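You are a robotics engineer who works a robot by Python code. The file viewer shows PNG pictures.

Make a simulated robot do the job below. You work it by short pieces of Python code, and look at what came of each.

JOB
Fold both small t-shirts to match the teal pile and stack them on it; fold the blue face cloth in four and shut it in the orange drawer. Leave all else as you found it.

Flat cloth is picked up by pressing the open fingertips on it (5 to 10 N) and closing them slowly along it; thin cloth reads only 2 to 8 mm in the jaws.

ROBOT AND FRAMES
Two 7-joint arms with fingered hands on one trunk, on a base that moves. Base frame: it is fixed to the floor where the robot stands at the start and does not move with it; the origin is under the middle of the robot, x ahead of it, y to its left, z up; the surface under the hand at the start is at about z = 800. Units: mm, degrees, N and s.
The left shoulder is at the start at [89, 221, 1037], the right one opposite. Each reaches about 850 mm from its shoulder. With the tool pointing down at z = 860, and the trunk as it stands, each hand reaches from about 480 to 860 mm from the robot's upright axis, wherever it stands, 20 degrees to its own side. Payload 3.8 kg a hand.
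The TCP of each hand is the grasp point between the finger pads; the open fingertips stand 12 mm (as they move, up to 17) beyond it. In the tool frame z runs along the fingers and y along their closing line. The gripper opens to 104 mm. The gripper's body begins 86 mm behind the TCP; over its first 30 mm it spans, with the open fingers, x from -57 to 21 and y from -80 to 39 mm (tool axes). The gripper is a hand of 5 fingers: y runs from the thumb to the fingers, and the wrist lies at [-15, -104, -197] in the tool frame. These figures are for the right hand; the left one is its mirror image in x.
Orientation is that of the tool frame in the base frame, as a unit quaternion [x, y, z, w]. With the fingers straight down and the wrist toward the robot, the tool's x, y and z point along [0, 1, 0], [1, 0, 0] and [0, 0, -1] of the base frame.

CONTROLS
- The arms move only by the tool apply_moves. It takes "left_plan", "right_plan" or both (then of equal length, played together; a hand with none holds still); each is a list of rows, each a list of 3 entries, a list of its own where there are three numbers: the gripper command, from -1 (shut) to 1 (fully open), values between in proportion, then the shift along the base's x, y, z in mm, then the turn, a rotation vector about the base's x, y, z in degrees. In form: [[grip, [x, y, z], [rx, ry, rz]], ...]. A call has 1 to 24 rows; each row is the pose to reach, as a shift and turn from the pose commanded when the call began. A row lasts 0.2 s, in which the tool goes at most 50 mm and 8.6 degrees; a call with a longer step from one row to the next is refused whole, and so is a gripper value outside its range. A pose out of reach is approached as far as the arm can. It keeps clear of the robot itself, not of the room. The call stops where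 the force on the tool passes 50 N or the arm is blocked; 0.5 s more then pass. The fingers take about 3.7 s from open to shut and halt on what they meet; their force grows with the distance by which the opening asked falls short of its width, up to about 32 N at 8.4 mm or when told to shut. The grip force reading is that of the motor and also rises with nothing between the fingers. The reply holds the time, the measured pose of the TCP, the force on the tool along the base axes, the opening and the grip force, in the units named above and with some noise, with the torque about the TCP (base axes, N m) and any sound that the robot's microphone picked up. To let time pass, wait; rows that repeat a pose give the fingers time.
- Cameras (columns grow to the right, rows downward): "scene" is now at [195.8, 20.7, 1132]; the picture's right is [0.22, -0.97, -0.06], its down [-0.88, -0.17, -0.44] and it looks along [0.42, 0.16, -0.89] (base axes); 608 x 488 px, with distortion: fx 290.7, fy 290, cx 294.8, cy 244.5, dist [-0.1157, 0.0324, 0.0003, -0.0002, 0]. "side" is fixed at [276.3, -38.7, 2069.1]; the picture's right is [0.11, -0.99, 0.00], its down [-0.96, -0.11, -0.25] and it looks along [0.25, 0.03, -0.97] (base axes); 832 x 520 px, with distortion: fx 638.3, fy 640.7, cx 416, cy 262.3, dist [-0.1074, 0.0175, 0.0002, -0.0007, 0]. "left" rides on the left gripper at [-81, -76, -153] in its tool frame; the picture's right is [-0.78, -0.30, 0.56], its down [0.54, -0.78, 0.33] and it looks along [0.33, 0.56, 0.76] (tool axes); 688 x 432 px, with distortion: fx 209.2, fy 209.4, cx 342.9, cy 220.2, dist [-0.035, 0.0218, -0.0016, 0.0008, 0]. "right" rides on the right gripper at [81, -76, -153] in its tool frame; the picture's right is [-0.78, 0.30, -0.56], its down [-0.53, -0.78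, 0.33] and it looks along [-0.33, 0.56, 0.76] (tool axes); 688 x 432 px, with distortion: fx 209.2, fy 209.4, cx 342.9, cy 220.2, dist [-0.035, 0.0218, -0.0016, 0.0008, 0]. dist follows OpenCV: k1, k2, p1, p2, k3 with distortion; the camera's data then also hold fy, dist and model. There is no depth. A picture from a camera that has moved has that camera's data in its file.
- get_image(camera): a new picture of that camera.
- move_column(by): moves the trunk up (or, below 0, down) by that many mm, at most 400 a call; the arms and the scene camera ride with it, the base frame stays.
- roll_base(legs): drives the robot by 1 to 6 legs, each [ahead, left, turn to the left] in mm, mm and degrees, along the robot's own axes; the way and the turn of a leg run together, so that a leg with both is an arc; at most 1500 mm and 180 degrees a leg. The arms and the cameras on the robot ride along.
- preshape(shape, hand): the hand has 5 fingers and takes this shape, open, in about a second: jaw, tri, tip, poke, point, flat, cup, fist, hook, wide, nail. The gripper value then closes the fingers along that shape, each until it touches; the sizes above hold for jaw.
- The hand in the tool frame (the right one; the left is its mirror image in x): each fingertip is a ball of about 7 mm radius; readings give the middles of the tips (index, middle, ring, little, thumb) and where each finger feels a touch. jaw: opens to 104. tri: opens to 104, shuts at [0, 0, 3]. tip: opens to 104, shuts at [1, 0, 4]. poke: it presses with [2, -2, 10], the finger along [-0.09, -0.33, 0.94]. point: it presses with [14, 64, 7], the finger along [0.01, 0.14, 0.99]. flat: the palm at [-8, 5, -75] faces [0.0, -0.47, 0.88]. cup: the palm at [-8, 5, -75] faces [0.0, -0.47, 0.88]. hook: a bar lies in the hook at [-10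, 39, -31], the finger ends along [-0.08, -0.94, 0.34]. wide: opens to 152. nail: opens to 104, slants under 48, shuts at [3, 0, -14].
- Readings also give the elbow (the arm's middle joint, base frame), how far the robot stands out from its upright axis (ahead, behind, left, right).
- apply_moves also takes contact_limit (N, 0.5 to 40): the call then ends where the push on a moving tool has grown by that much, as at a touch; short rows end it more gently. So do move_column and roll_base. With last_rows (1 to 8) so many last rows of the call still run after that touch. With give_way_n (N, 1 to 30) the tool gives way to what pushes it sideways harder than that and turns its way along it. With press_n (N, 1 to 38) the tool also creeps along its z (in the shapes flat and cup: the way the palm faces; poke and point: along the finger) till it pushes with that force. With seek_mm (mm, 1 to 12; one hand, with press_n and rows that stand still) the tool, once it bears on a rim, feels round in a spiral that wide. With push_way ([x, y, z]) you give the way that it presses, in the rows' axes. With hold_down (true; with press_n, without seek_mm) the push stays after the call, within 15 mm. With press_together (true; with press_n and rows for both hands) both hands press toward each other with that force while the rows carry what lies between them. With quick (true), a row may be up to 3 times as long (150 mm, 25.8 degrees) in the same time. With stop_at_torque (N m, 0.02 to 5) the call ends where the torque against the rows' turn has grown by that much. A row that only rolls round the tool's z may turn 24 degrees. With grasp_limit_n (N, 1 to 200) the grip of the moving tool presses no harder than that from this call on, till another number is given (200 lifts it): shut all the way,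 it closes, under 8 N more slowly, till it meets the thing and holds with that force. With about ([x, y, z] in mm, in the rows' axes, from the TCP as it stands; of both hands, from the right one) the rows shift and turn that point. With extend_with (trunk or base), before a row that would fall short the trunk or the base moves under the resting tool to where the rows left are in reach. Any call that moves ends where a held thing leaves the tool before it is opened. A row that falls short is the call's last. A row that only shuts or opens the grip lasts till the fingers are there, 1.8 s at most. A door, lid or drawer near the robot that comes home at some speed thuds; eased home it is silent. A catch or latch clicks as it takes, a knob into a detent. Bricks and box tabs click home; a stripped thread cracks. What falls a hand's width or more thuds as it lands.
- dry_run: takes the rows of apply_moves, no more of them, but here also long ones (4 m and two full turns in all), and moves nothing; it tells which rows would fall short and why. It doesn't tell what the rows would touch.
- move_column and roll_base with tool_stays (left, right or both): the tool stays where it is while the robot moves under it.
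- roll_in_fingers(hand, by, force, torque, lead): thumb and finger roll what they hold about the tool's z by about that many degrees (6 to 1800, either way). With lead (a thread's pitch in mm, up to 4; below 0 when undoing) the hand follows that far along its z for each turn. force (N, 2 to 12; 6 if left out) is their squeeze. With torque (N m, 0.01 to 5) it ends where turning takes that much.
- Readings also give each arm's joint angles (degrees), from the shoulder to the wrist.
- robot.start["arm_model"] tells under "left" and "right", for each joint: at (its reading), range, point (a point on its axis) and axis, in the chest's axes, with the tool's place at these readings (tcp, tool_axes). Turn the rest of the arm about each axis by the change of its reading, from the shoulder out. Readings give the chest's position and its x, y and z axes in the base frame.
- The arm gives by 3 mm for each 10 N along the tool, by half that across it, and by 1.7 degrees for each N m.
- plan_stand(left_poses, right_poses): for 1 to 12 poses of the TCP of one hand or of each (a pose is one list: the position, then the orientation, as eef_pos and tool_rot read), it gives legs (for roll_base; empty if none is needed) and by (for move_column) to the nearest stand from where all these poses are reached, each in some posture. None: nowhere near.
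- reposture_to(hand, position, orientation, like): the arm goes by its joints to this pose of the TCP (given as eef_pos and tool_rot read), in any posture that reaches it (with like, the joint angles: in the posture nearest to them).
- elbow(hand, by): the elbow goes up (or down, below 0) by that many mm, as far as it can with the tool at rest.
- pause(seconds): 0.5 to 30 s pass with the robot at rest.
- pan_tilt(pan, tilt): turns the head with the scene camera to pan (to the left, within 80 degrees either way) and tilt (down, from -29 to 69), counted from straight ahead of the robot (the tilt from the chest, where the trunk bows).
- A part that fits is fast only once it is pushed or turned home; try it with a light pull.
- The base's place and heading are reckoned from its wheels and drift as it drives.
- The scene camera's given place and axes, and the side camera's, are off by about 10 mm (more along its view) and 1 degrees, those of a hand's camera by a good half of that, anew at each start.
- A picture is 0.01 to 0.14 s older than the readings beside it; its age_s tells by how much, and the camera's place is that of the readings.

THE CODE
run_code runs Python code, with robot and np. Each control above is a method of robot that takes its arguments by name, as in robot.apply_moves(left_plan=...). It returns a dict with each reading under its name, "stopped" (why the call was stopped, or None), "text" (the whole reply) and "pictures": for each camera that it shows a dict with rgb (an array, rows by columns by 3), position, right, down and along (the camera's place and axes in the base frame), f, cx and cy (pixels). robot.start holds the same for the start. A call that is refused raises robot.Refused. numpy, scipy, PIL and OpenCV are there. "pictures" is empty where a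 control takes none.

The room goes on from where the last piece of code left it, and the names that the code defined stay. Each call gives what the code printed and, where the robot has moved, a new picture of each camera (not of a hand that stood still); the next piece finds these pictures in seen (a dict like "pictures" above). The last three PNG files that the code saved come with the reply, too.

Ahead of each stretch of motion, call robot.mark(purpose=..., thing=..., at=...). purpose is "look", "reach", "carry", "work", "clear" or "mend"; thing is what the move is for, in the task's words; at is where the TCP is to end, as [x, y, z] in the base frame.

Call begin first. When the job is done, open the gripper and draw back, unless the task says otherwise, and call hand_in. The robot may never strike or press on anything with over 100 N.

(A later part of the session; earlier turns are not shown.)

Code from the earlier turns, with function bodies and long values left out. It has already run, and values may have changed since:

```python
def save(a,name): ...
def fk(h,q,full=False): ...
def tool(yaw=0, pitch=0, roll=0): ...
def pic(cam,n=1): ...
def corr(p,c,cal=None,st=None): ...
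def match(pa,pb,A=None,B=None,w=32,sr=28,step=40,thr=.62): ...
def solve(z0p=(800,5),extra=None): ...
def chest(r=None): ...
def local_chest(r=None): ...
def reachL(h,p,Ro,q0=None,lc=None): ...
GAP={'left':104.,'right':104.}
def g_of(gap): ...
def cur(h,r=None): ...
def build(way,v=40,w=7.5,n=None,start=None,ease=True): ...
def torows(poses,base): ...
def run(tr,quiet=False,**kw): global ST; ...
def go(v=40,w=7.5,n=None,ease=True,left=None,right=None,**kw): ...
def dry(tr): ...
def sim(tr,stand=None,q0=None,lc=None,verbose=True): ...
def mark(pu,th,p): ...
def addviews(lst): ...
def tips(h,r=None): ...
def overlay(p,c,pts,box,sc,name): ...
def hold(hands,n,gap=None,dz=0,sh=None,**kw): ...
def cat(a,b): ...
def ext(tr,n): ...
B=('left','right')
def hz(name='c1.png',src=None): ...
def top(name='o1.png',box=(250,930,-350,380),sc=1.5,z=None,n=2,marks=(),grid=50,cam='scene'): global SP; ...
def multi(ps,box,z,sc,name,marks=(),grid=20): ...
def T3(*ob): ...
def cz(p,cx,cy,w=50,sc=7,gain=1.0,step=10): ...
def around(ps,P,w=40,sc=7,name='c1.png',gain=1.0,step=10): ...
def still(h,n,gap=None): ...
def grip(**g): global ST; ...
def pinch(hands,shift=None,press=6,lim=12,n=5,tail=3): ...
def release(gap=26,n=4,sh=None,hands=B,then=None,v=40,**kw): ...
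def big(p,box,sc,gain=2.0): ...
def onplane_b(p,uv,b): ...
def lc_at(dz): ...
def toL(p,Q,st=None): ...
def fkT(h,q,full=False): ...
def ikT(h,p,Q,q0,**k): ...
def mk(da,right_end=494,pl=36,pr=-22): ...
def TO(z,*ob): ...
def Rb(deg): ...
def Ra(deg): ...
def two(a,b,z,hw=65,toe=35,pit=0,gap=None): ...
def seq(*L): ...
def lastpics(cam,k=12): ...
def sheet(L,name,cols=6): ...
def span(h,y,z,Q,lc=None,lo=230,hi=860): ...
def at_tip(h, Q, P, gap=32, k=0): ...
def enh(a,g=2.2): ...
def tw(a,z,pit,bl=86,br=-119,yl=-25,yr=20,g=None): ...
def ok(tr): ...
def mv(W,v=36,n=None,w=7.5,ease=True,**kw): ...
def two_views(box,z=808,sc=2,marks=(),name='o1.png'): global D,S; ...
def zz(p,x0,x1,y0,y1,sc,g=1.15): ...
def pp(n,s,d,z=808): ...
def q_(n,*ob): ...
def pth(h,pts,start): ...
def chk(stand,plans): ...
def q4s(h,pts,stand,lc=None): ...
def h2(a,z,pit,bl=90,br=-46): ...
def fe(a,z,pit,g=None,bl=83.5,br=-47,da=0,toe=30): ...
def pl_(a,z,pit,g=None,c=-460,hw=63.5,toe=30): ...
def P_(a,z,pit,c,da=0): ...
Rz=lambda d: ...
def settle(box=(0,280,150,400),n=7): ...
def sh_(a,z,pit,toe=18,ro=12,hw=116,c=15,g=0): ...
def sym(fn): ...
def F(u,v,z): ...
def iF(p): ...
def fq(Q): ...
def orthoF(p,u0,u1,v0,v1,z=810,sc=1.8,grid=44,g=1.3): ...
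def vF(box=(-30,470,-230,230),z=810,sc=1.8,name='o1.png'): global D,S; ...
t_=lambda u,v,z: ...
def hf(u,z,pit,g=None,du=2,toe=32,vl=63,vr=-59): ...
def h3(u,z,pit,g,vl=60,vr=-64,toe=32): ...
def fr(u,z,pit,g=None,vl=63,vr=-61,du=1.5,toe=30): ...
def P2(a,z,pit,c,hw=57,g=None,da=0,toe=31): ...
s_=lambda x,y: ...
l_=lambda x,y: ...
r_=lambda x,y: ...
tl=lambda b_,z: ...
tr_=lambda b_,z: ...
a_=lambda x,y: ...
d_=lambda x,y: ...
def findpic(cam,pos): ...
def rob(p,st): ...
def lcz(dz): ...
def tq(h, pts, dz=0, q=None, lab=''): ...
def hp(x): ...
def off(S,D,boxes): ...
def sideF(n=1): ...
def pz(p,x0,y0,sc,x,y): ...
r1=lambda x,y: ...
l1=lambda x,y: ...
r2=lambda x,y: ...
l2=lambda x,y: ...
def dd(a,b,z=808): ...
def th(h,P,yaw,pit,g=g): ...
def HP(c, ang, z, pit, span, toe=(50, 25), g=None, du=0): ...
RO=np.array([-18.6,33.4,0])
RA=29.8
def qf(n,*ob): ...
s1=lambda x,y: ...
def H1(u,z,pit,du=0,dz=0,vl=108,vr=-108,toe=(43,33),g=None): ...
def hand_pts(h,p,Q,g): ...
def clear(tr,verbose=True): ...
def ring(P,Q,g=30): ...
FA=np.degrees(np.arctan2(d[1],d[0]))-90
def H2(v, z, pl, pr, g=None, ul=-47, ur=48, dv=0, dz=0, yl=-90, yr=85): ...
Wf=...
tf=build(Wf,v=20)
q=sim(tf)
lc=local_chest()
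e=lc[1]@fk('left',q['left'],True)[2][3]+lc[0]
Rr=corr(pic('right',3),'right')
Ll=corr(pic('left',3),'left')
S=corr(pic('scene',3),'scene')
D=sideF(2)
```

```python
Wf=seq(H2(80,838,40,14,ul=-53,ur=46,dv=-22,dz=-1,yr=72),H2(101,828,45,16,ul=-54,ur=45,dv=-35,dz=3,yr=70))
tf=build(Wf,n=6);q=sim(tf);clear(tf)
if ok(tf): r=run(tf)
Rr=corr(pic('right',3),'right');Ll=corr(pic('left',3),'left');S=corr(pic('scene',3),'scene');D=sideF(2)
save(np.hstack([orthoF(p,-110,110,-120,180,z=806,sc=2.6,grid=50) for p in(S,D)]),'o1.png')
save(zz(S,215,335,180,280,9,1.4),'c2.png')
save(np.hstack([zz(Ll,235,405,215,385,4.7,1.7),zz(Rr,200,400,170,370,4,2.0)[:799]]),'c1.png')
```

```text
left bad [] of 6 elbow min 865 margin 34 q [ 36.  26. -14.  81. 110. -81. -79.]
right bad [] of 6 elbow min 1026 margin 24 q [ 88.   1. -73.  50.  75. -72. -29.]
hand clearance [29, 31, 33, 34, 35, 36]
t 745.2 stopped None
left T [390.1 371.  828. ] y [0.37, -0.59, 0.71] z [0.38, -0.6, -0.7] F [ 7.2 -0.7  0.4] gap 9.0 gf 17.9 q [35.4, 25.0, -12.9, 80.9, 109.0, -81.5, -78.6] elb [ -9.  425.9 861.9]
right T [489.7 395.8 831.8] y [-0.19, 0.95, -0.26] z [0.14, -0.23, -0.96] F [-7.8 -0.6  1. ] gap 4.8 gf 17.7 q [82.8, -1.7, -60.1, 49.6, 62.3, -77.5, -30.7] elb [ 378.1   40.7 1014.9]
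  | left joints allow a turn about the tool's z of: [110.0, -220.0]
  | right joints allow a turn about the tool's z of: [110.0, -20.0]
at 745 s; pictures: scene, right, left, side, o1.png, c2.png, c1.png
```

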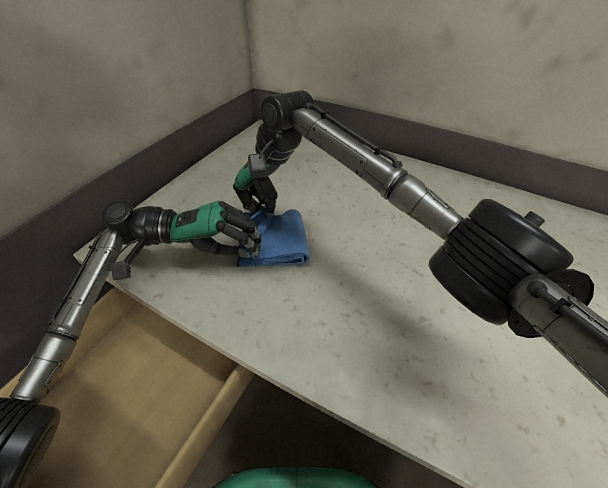

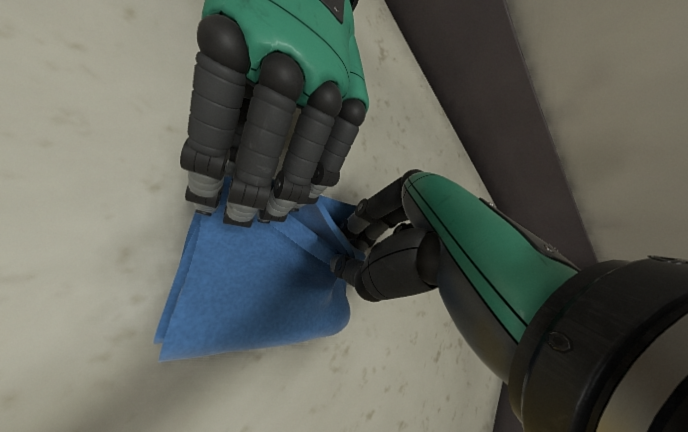

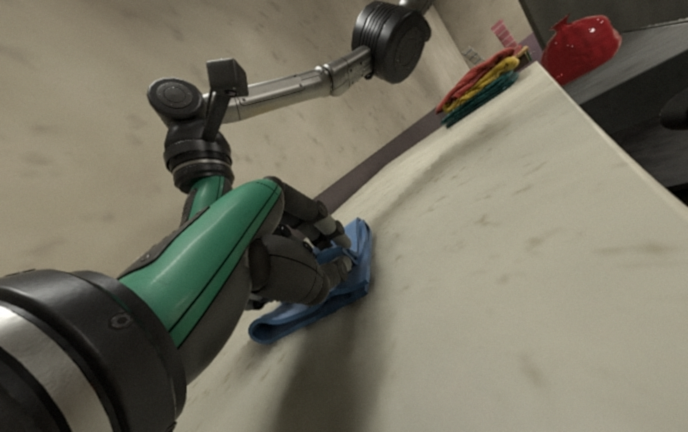

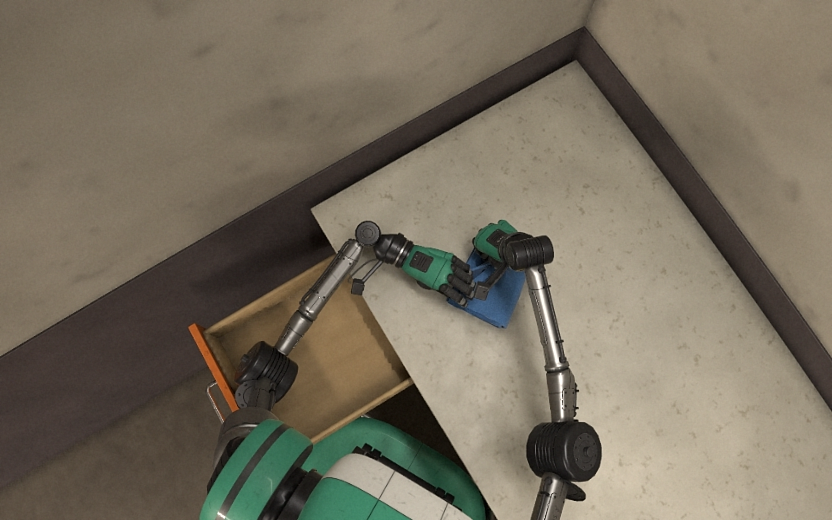

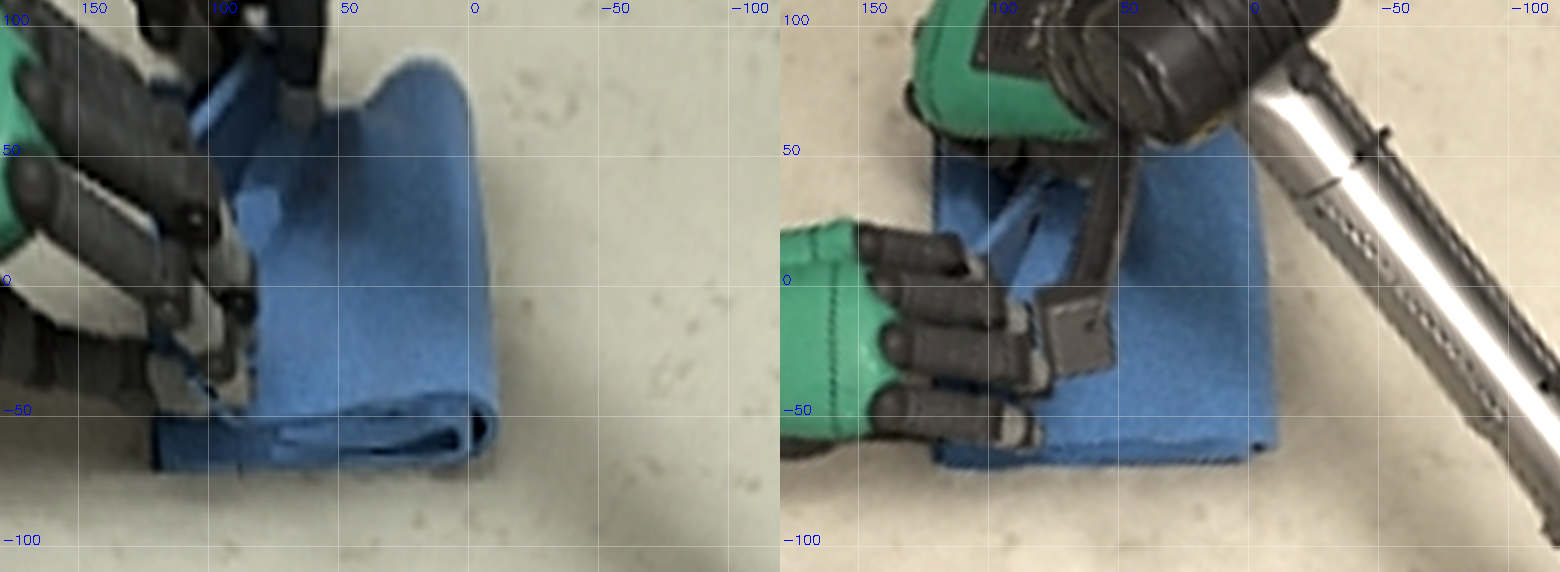

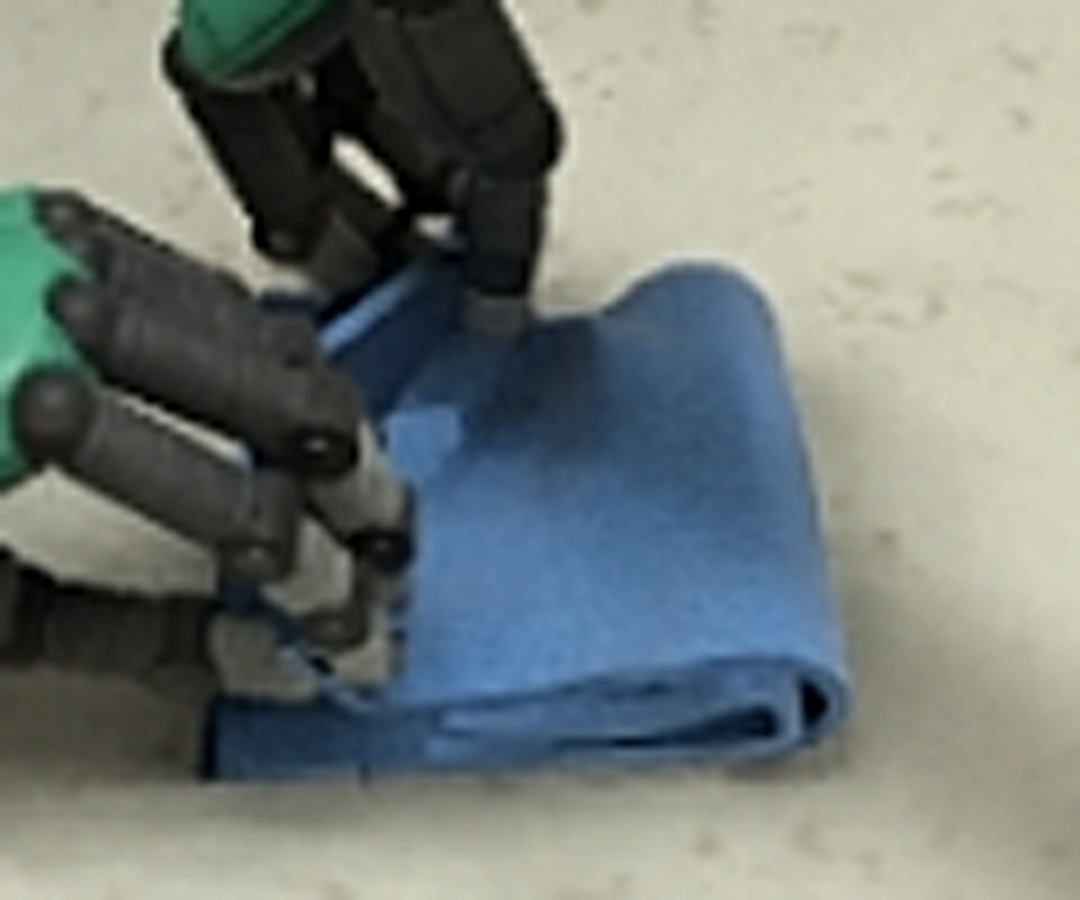

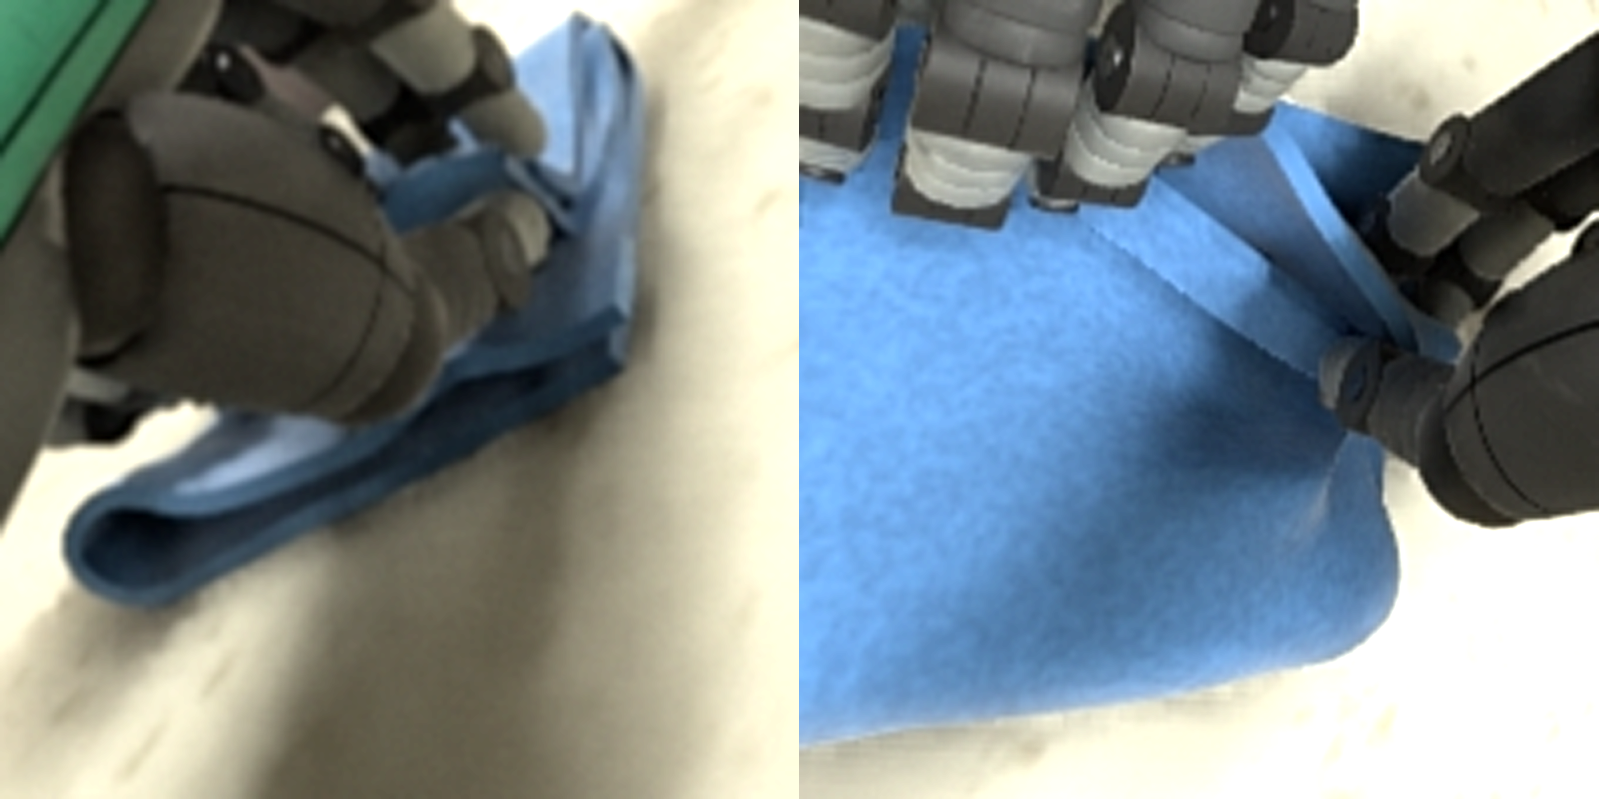

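```python
pl,Ql=cur('left');pr,Qr=cur('right');U=Rz(FA)@np.array([1,0,0.]);V=Rz(FA)@np.array([0,1,0.]);Z=np.array([0,0,1.])
WL=[(pl+U*2+Ql[:,1]*4,Ql,12),(pl+U*2+Ql[:,1]*7+V*8,Ql,22),(pl+U*2+Ql[:,1]*7+V*38+Z*3,Ql,26),(pl+U*4+V*45+Z*45,fq(Ra(-32)@tool(-88)),34)]
WR=[(pr-U*2+V*4,Qr,10),(pr-U*2+V*12+Z*1,Qr,20),(pr-U*1+V*38+Z*8,fq(Ra(-6)@tool(68)),24),(pr+U*8+V*38+Z*52,fq(Ra(-4)@tool(66)),28)]
t1=build(dict(left=WL[:2],right=WR[:2]),n=5,ease=False);g0=dict(GAP);GAP.update(left=22,right=20)
t2=build(dict(left=WL[2:],right=WR[2:]),n=6,start={h:t1[h][-1][:2] for h in B});GAP.update(g0);tr=cat(t1,t2);sim(tr);clear(tr)
mark('clear','blue face cloth',WL[-1][0])
if ok(tr): r=run(tr)
Rr=corr(pic('right',3),'right');Ll=corr(pic('left',3),'left');S=corr(pic('scene',3),'scene');D=sideF(2)
save(np.hstack([orthoF(p,-110,110,-120,180,z=810,sc=2.6,grid=50) for p in(S,D)]),'o1.png')
save(zz(S,215,335,180,280,9,1.4),'c2.png')
```

```text
left bad [] of 11 elbow min 862 margin 31 q [ 42.  36. -17.  88. 107. -82. -65.]
right bad [] of 11 elbow min 1029 margin 22 q [ 90.   1. -68.  51.  79. -68. -24.]
hand clearance [32, 30, 29, 28, 28, 29, 32, 36, 37, 40, 42]
t 748.0 stopped None
left T [368.7 412.5 872.3] y [0.48, -0.7, 0.53] z [0.28, -0.45, -0.85] F [-1.6 -1.  -0.4] gap 33.3 gf 0.1 q [41.2, 34.7, -14.9, 88.5, 104.5, -83.3, -65.1] elb [-20.5 467.8 898. ]
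right T [478.9 431.8 882.4] y [-0.14, 0.99, -0.07] z [0.04, -0.06, -1.0] F [-0.2  0.7 -0.6] gap 27.7 gf 0.1 q [86.8, -0.3, -61.3, 50.9, 72.2, -70.6, -25.3] elb [ 386.    37.4 1036. ]
  | left joints allow a turn about the tool's z of: [120.0, -210.0]
  | right joints allow a turn about the tool's z of: [100.0, -20.0]
at 748 s; pictures: scene, right, left, side, o1.png, c2.png
```

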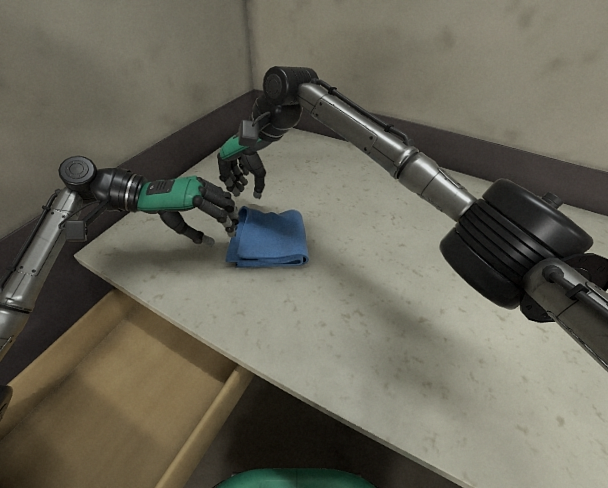

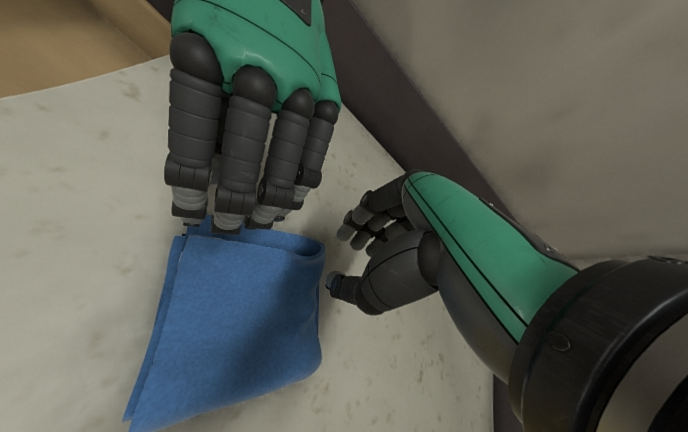

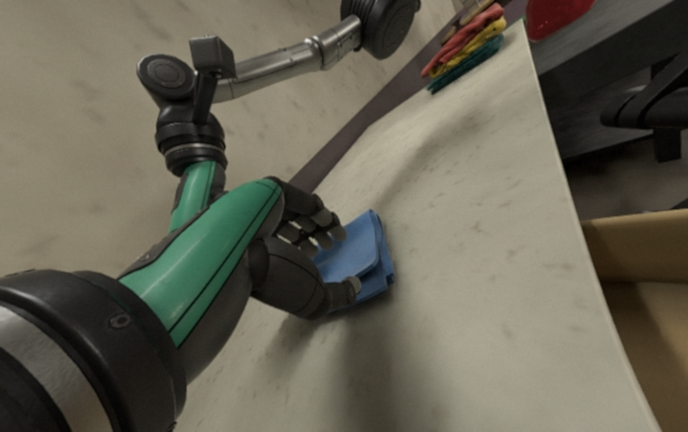

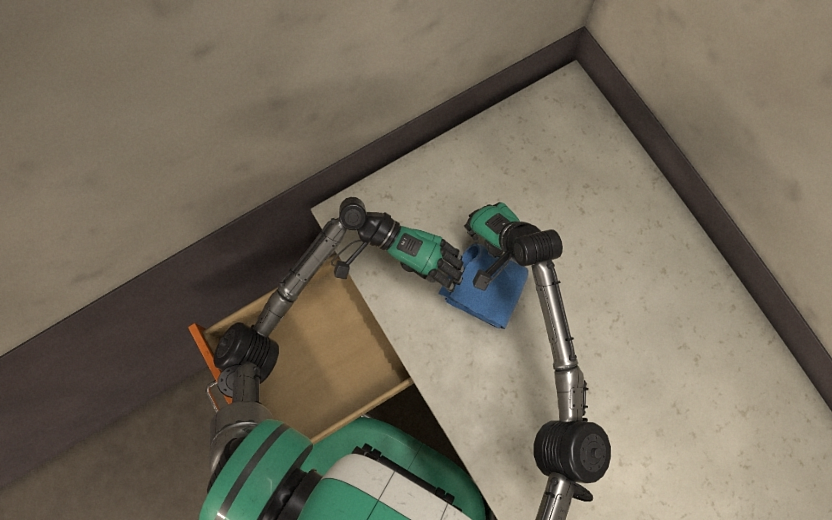

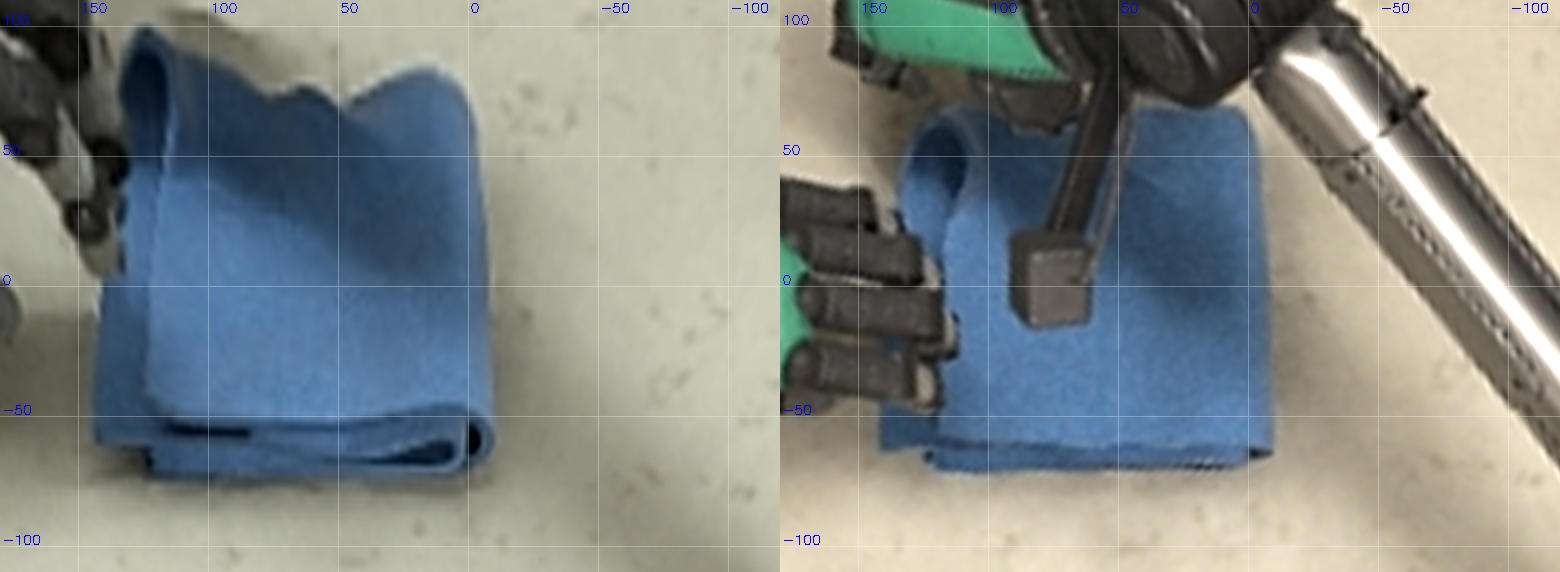

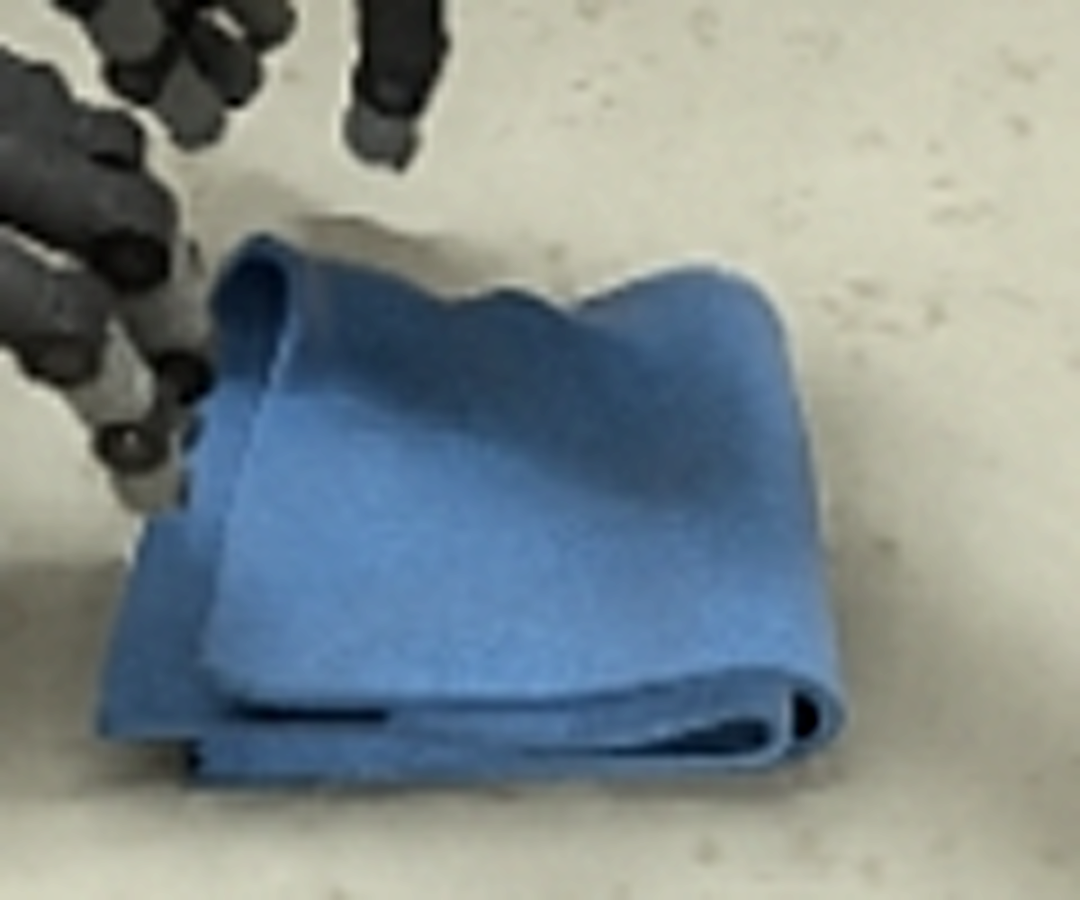

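```python
def RB(x,y,z): return RO+Rz(RA)@np.array([x,y,z],float)
WR=[(F(62,0,915),fq(tool(60,0)),28),(F(20,-170,945),fq(tool(45,10)),28),(RB(500,-290,965),Rz(RA)@tool(30,20),28)]
WL=[(F(-45,135,882),fq(tool(-88,22)),34),(F(-22,70,882),fq(tool(-88,6)),36),(F(-5,10,856),fq(tool(-88,-7)),38)]
tr=build(dict(left=WL,right=WR),v=36);sim(tr);clear(tr)
mark('reach','blue face cloth',F(-5,10,815))
if ok(tr): r=run(tr)
Rr=corr(pic('right',2),'right');Ll=corr(pic('left',3),'left');S=corr(pic('scene',3),'scene');D=sideF(2)
mk_=tips('left')
save(np.hstack([orthoF(p,-110,110,-80,180,z=812,sc=2.2,grid=50) for p in(S,Ll,D)]),'o1.png')
save(zz(S,215,335,180,280,9,1.4),'c2.png');print(np.array([iF(t) for t in tips('left')]))
```

```text
left bad [] of 15 elbow min 907 margin 34 q [ 84.  22. -67.  73.  88. -76. -40.]
right bad [] of 15 elbow min 1027 margin 19 q [ 58.  99. -46. 125.  98. -30.  -3.]
hand clearance [52, 62, 74, 86, 100, 113, 126, 138, 150, 162, 176, 190, 204, 216, 222]
t 751.5 stopped None
left T [479.2 320.4 856.5] y [0.55, -0.83, -0.12] z [-0.07, 0.1, -0.99] F [-1.2 -1.1 -0.2] gap 37.2 gf 0.0 q [71.9, 13.9, -46.6, 72.7, 70.7, -88.6, -42.6] elb [134.6 428.8 971. ]
right T [559.8  30.  965.5] y [0.48, 0.81, 0.34] z [0.17, 0.29, -0.94] F [-0.4  0.7  0.2] gap 28.0 gf 0.1 q [44.9, 102.6, -34.5, 125.6, 101.5, -26.5, -3.6] elb [ 289.9 -381.  1148.9]
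  | left joints allow a turn about the tool's z of: [50.0, -120.0]
  | right joints allow a turn about the tool's z of: [0.0, -180.0]
[[ -9.7 -16.  849.3]
 [  6.3 -14.9 849.8]
 [ 23.5 -15.  853.9]
 [ 38.7 -20.2 864.6]
 [ -5.9  36.8 856.8]]
at 751 s; pictures: scene, right, left, side, o1.png, c2.png
```

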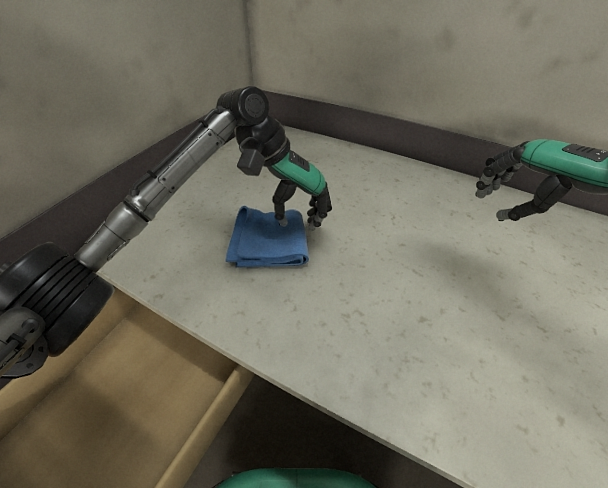

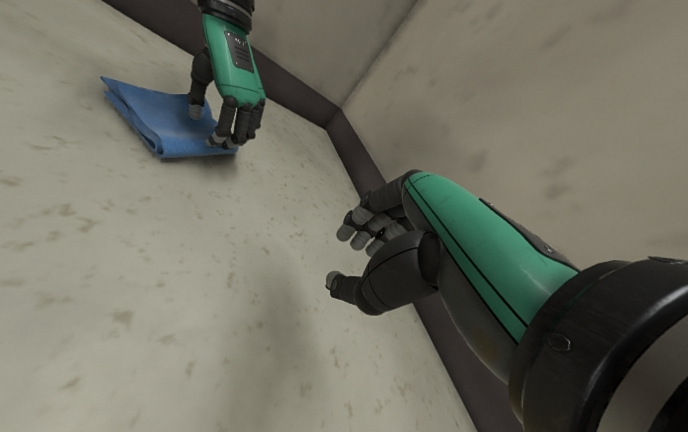

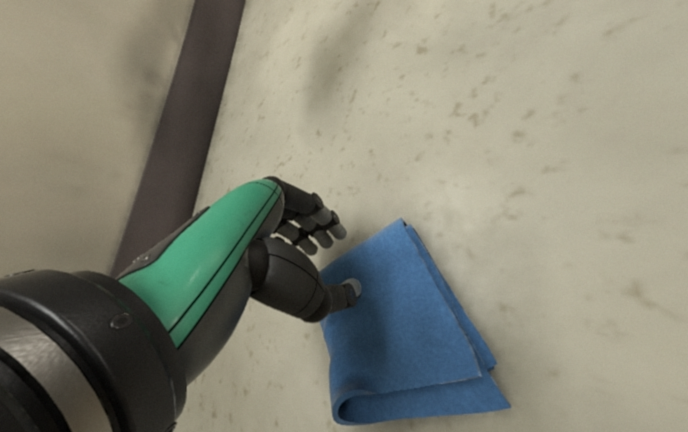

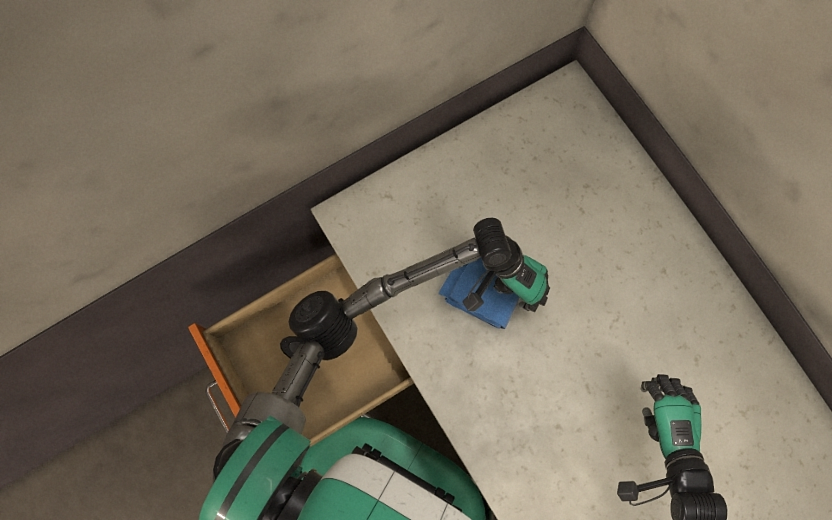

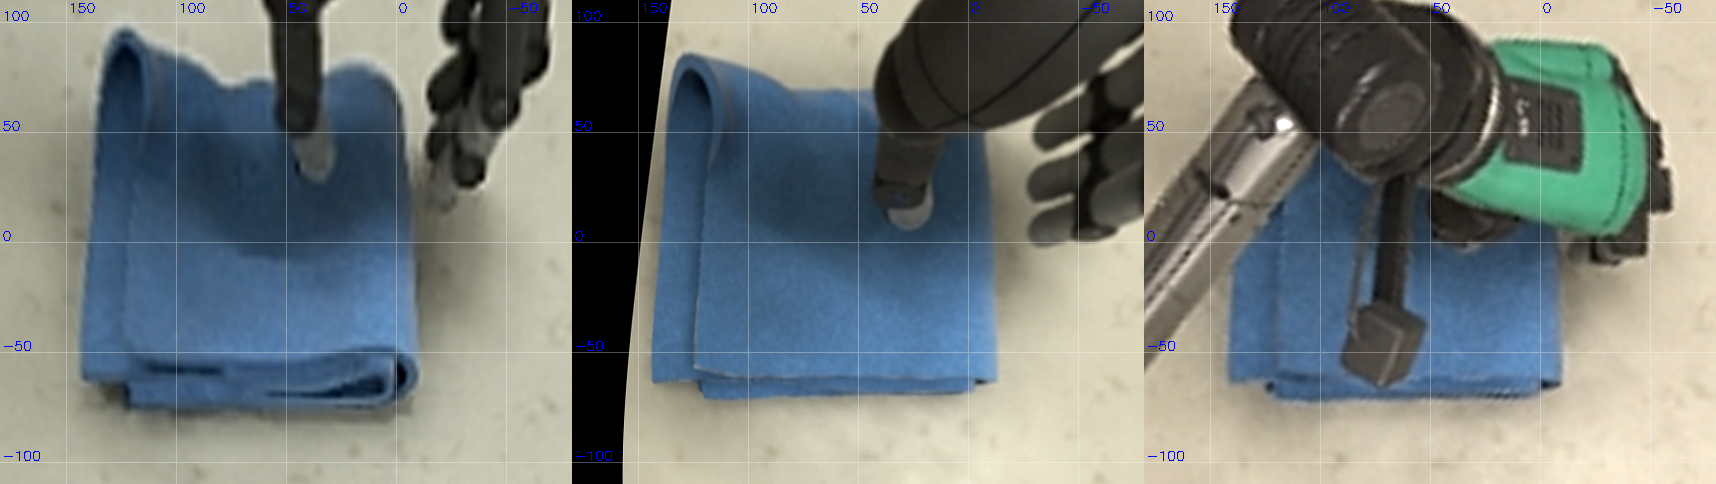

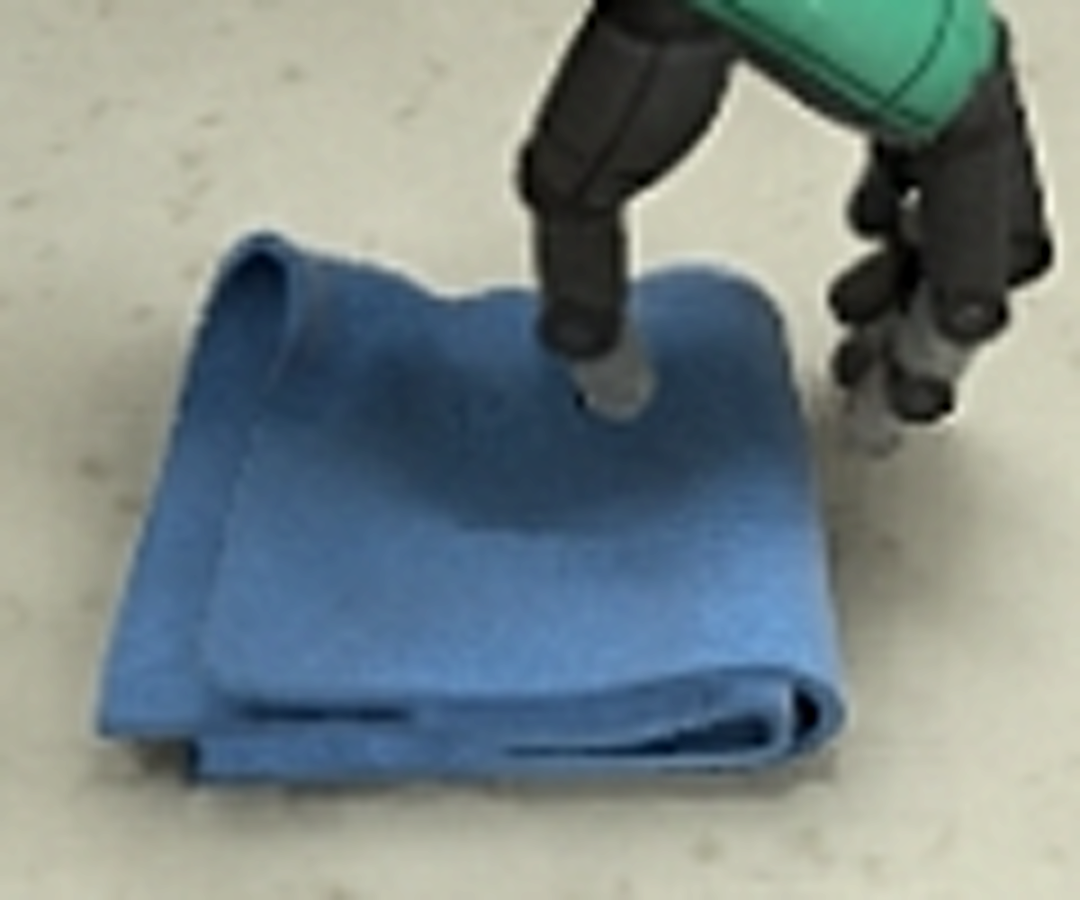

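```python
r=mv(dict(left=[(F(-4,8,821),fq(tool(-88,-7)),38)]),n=4)
mark('work','blue face cloth',F(-4,18,816))
r=pinch(['left'],shift=dict(left=-9),press=5,lim=20,n=6)
print(np.array([iF(t) for t in tips('left')]))
Rr=corr(pic('right',2),'right');Ll=corr(pic('left',3),'left');S=corr(pic('scene',3),'scene')
save(zz(S,215,335,180,280,9,1.4),'c2.png')
```

```text
t 753.3 stopped None
left T [481.1 319.5 821.3] y [0.56, -0.82, -0.12] z [-0.06, 0.11, -0.99] F [-0.5 -1.5  2.1] gap 35.8 gf 0.1 q [68.8, 14.0, -47.7, 72.0, 68.8, -84.8, -44.3] elb [128.1 425.4 956.1]
  | left joints allow a turn about the tool's z of: [40.0, -130.0]
pressed [('left', array([481.1, 319.4, 819.2]), 4.4)]
t 756.8 stopped None
left T [476.1 325.8 819.8] y [0.56, -0.82, -0.12] z [-0.06, 0.11, -0.99] F [-0.1 -2.9  5.1] gap 11.2 gf 20.1 q [68.1, 15.2, -47.2, 72.9, 69.2, -84.9, -44.8] elb [123.2 429.  953.8]
  | left_mean force: [-2.56, -1.77, 4.97]
  | right_mean force: [0.02, 0.59, 0.3]
  | left joints allow a turn about the tool's z of: [50.0, -130.0]
[[-11.1   4.7 813.6]
 [  6.6   5.3 814.2]
 [ 24.1   8.  817.6]
 [ 38.7   7.5 831.4]
 [ -5.3  25.6 820.7]]
at 757 s; pictures: scene, left, side, c2.png
```

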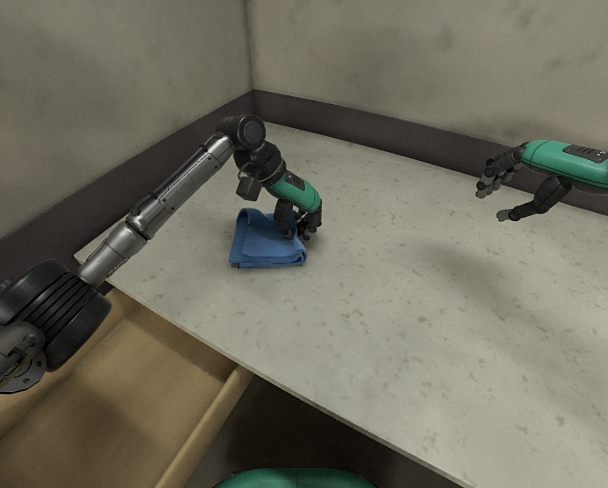

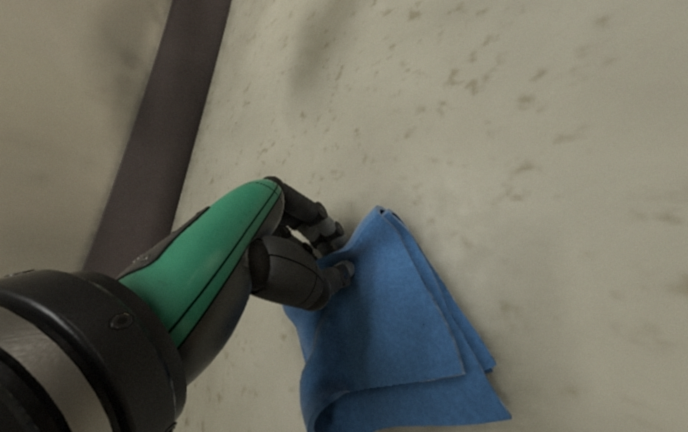

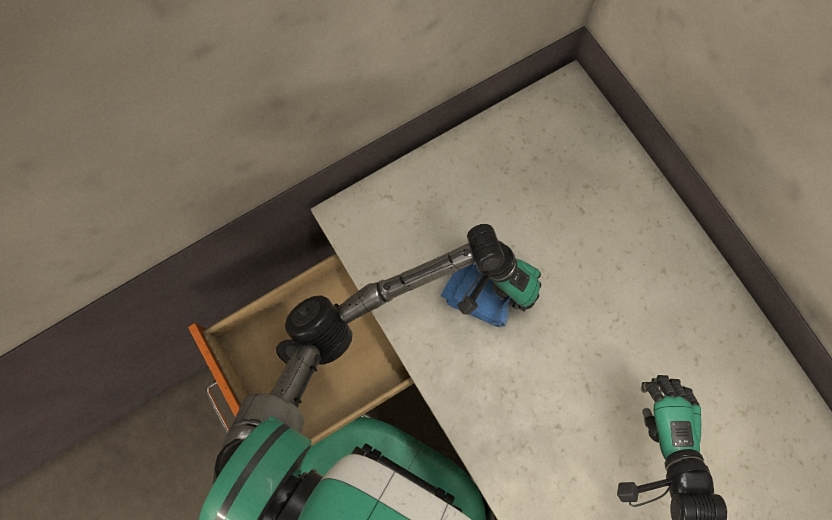

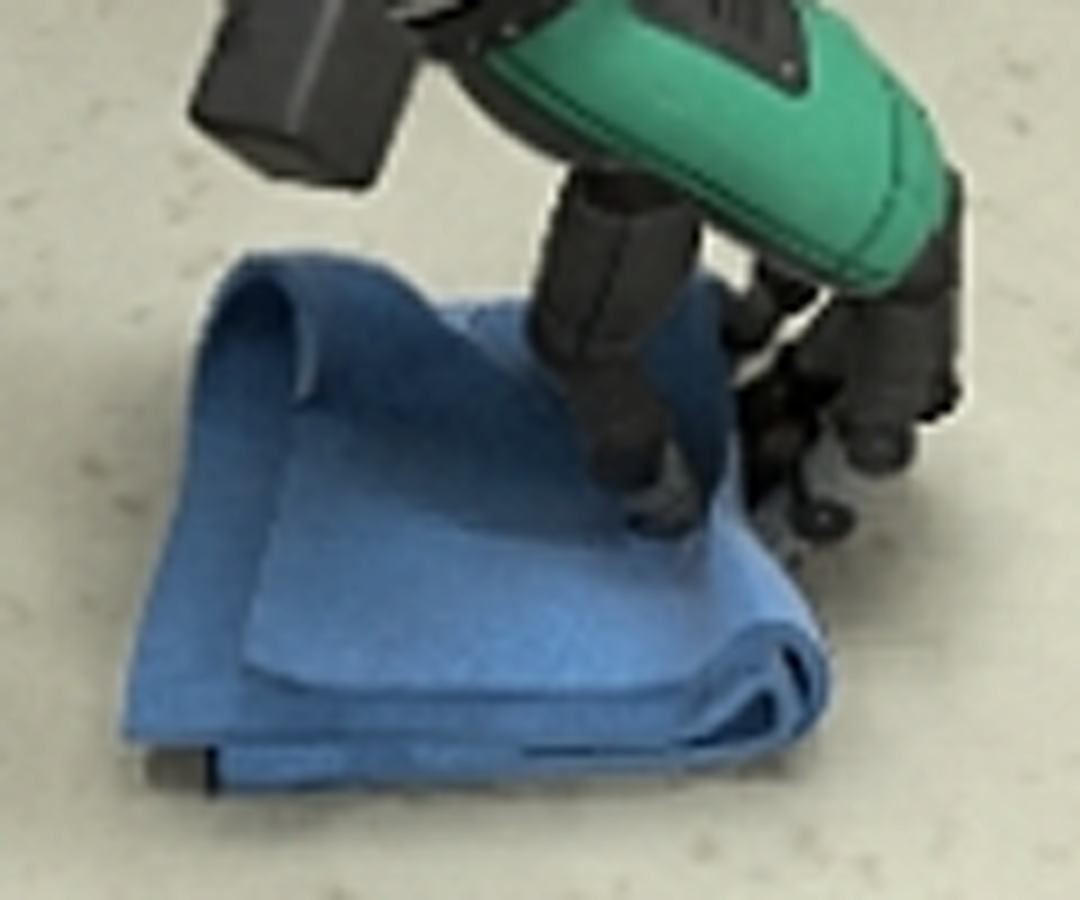

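```python
mark('carry','blue face cloth',F(-20,90,985))
r=mv(dict(left=[(F(-4,20,840),fq(tool(-88,-7)),0),(F(-4,40,890),fq(tool(-86,-5)),0)]),n=6)
Rr=corr(pic('right',2),'right');Ll=corr(pic('left',3),'left');S=corr(pic('scene',3),'scene')
save(np.hstack([zz(S,210,330,160,280,7,1.4),zz(Rr,80,260,30,210,4.667,1.5)[:840]]),'c2.png')
```

```text
t 758.6 stopped None
left T [463.3 347.7 887.5] y [0.58, -0.81, -0.09] z [-0.06, 0.07, -1.0] F [-1.1 -1.4 -0.3] gap 4.5 gf 19.4 q [71.7, 18.3, -42.4, 77.2, 73.1, -91.4, -40.9] elb [119.6 447.1 973.9]
  | left joints allow a turn about the tool's z of: [60.0, -110.0]
at 759 s; pictures: scene, left, side, c2.png
```

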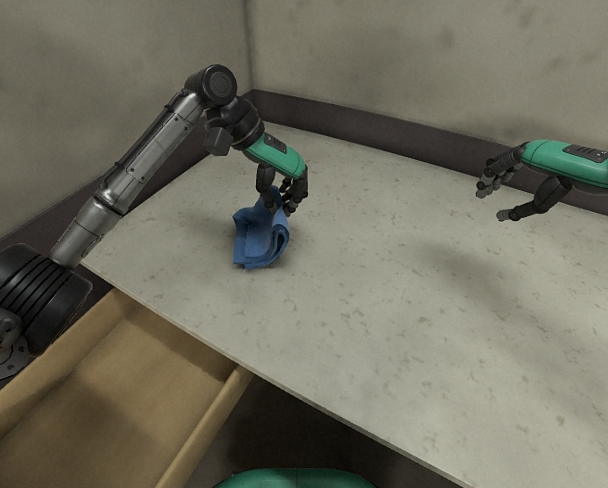

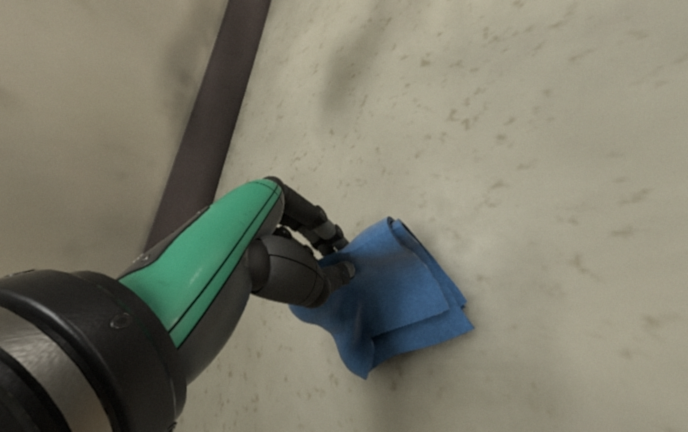

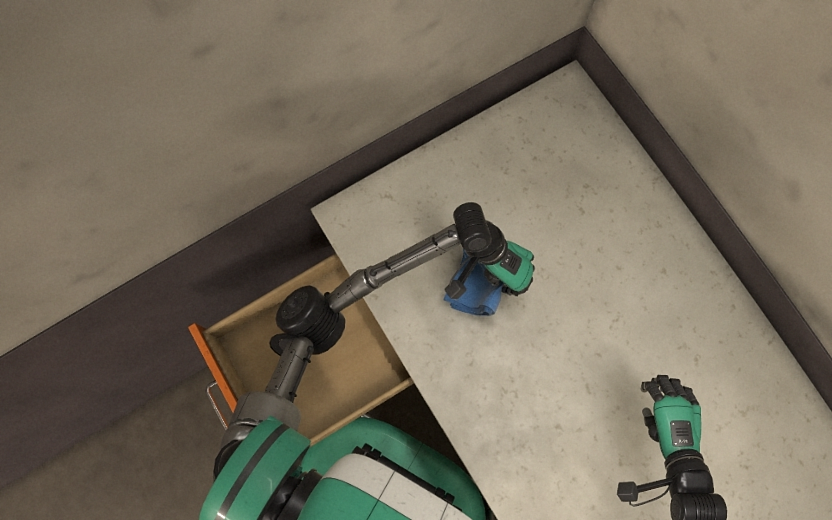

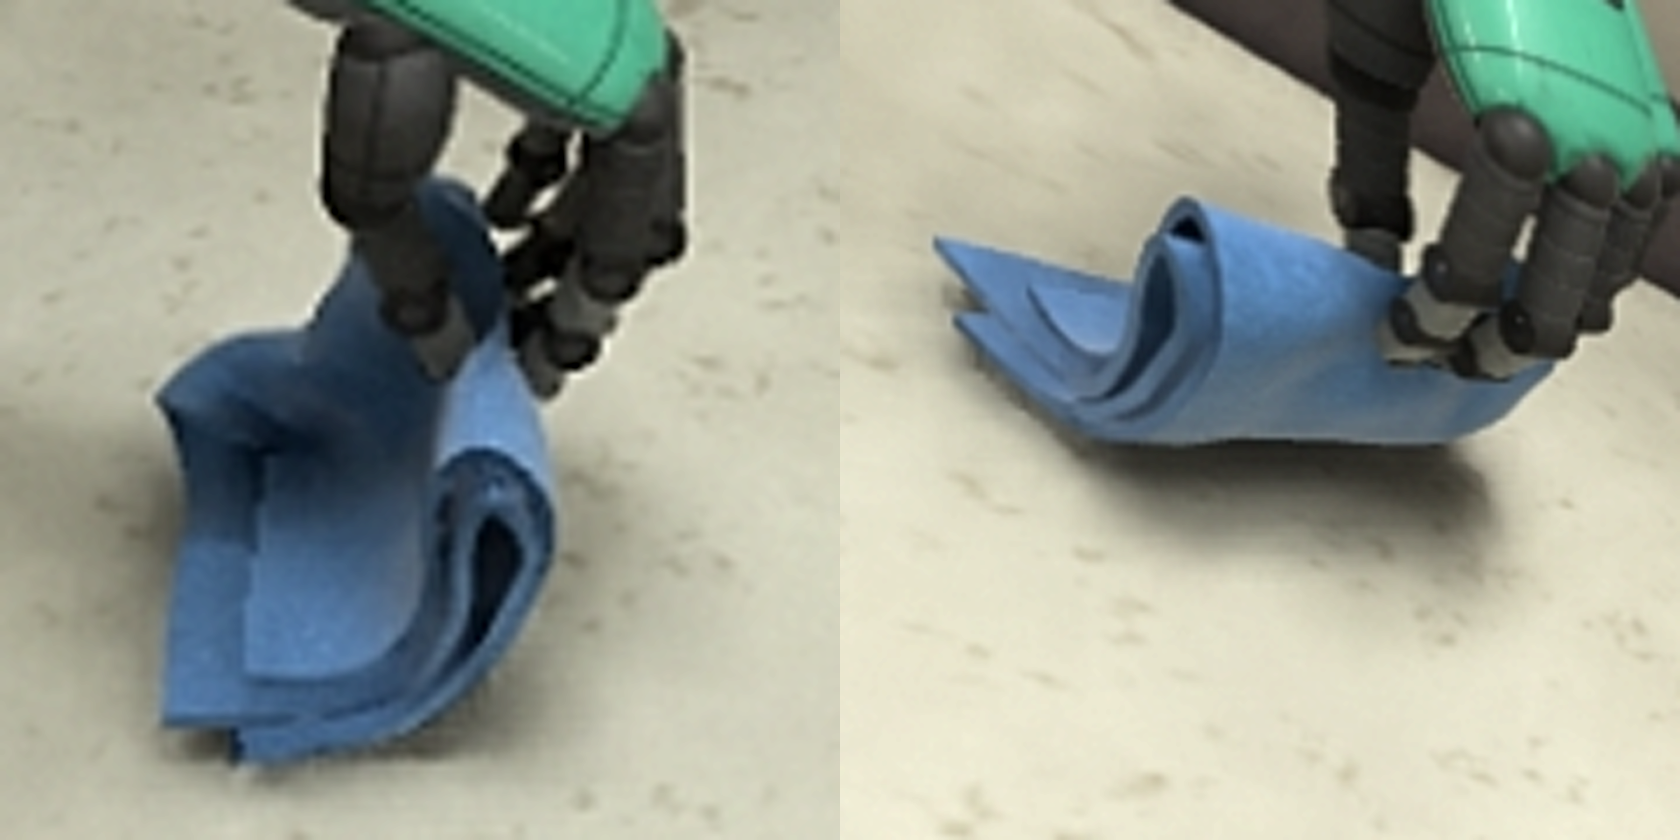

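```python
W=dict(left=[(F(-6,85,950),fq(tool(-76,-2)),0),(RB(548,190,985),Rz(RA)@tool(-45,2),0),(RB(535,270,985),Rz(RA)@tool(-15,4),0)])
tr=build(W,v=30,w=7);sim(tr)
mark('carry','blue face cloth',[45,430,900])
if ok(tr):
    r=run(tr)
    S=corr(pic('scene',2),'scene');save(zz(S,60,300,60,300,4,1.4),'c2.png')
```

```text
left bad [] of 13 elbow min 1019 margin 28 q [ 85.  76. -58. 116.  76. -68.  26.]
t 761.6 stopped None
left T [311.8 534.3 985.8] y [0.96, 0.26, 0.07] z [0.07, 0.02, -1.0] F [-0.1 -0.6 -1. ] gap 2.0 gf 20.0 q [50.5, 55.9, -13.7, 116.4, 61.7, -88.4, 18.2] elb [-73.3 526.5 982.9]
  | left joints allow a turn about the tool's z of: [180.0, -160.0]
at 762 s; pictures: scene, left, side, c2.png
```

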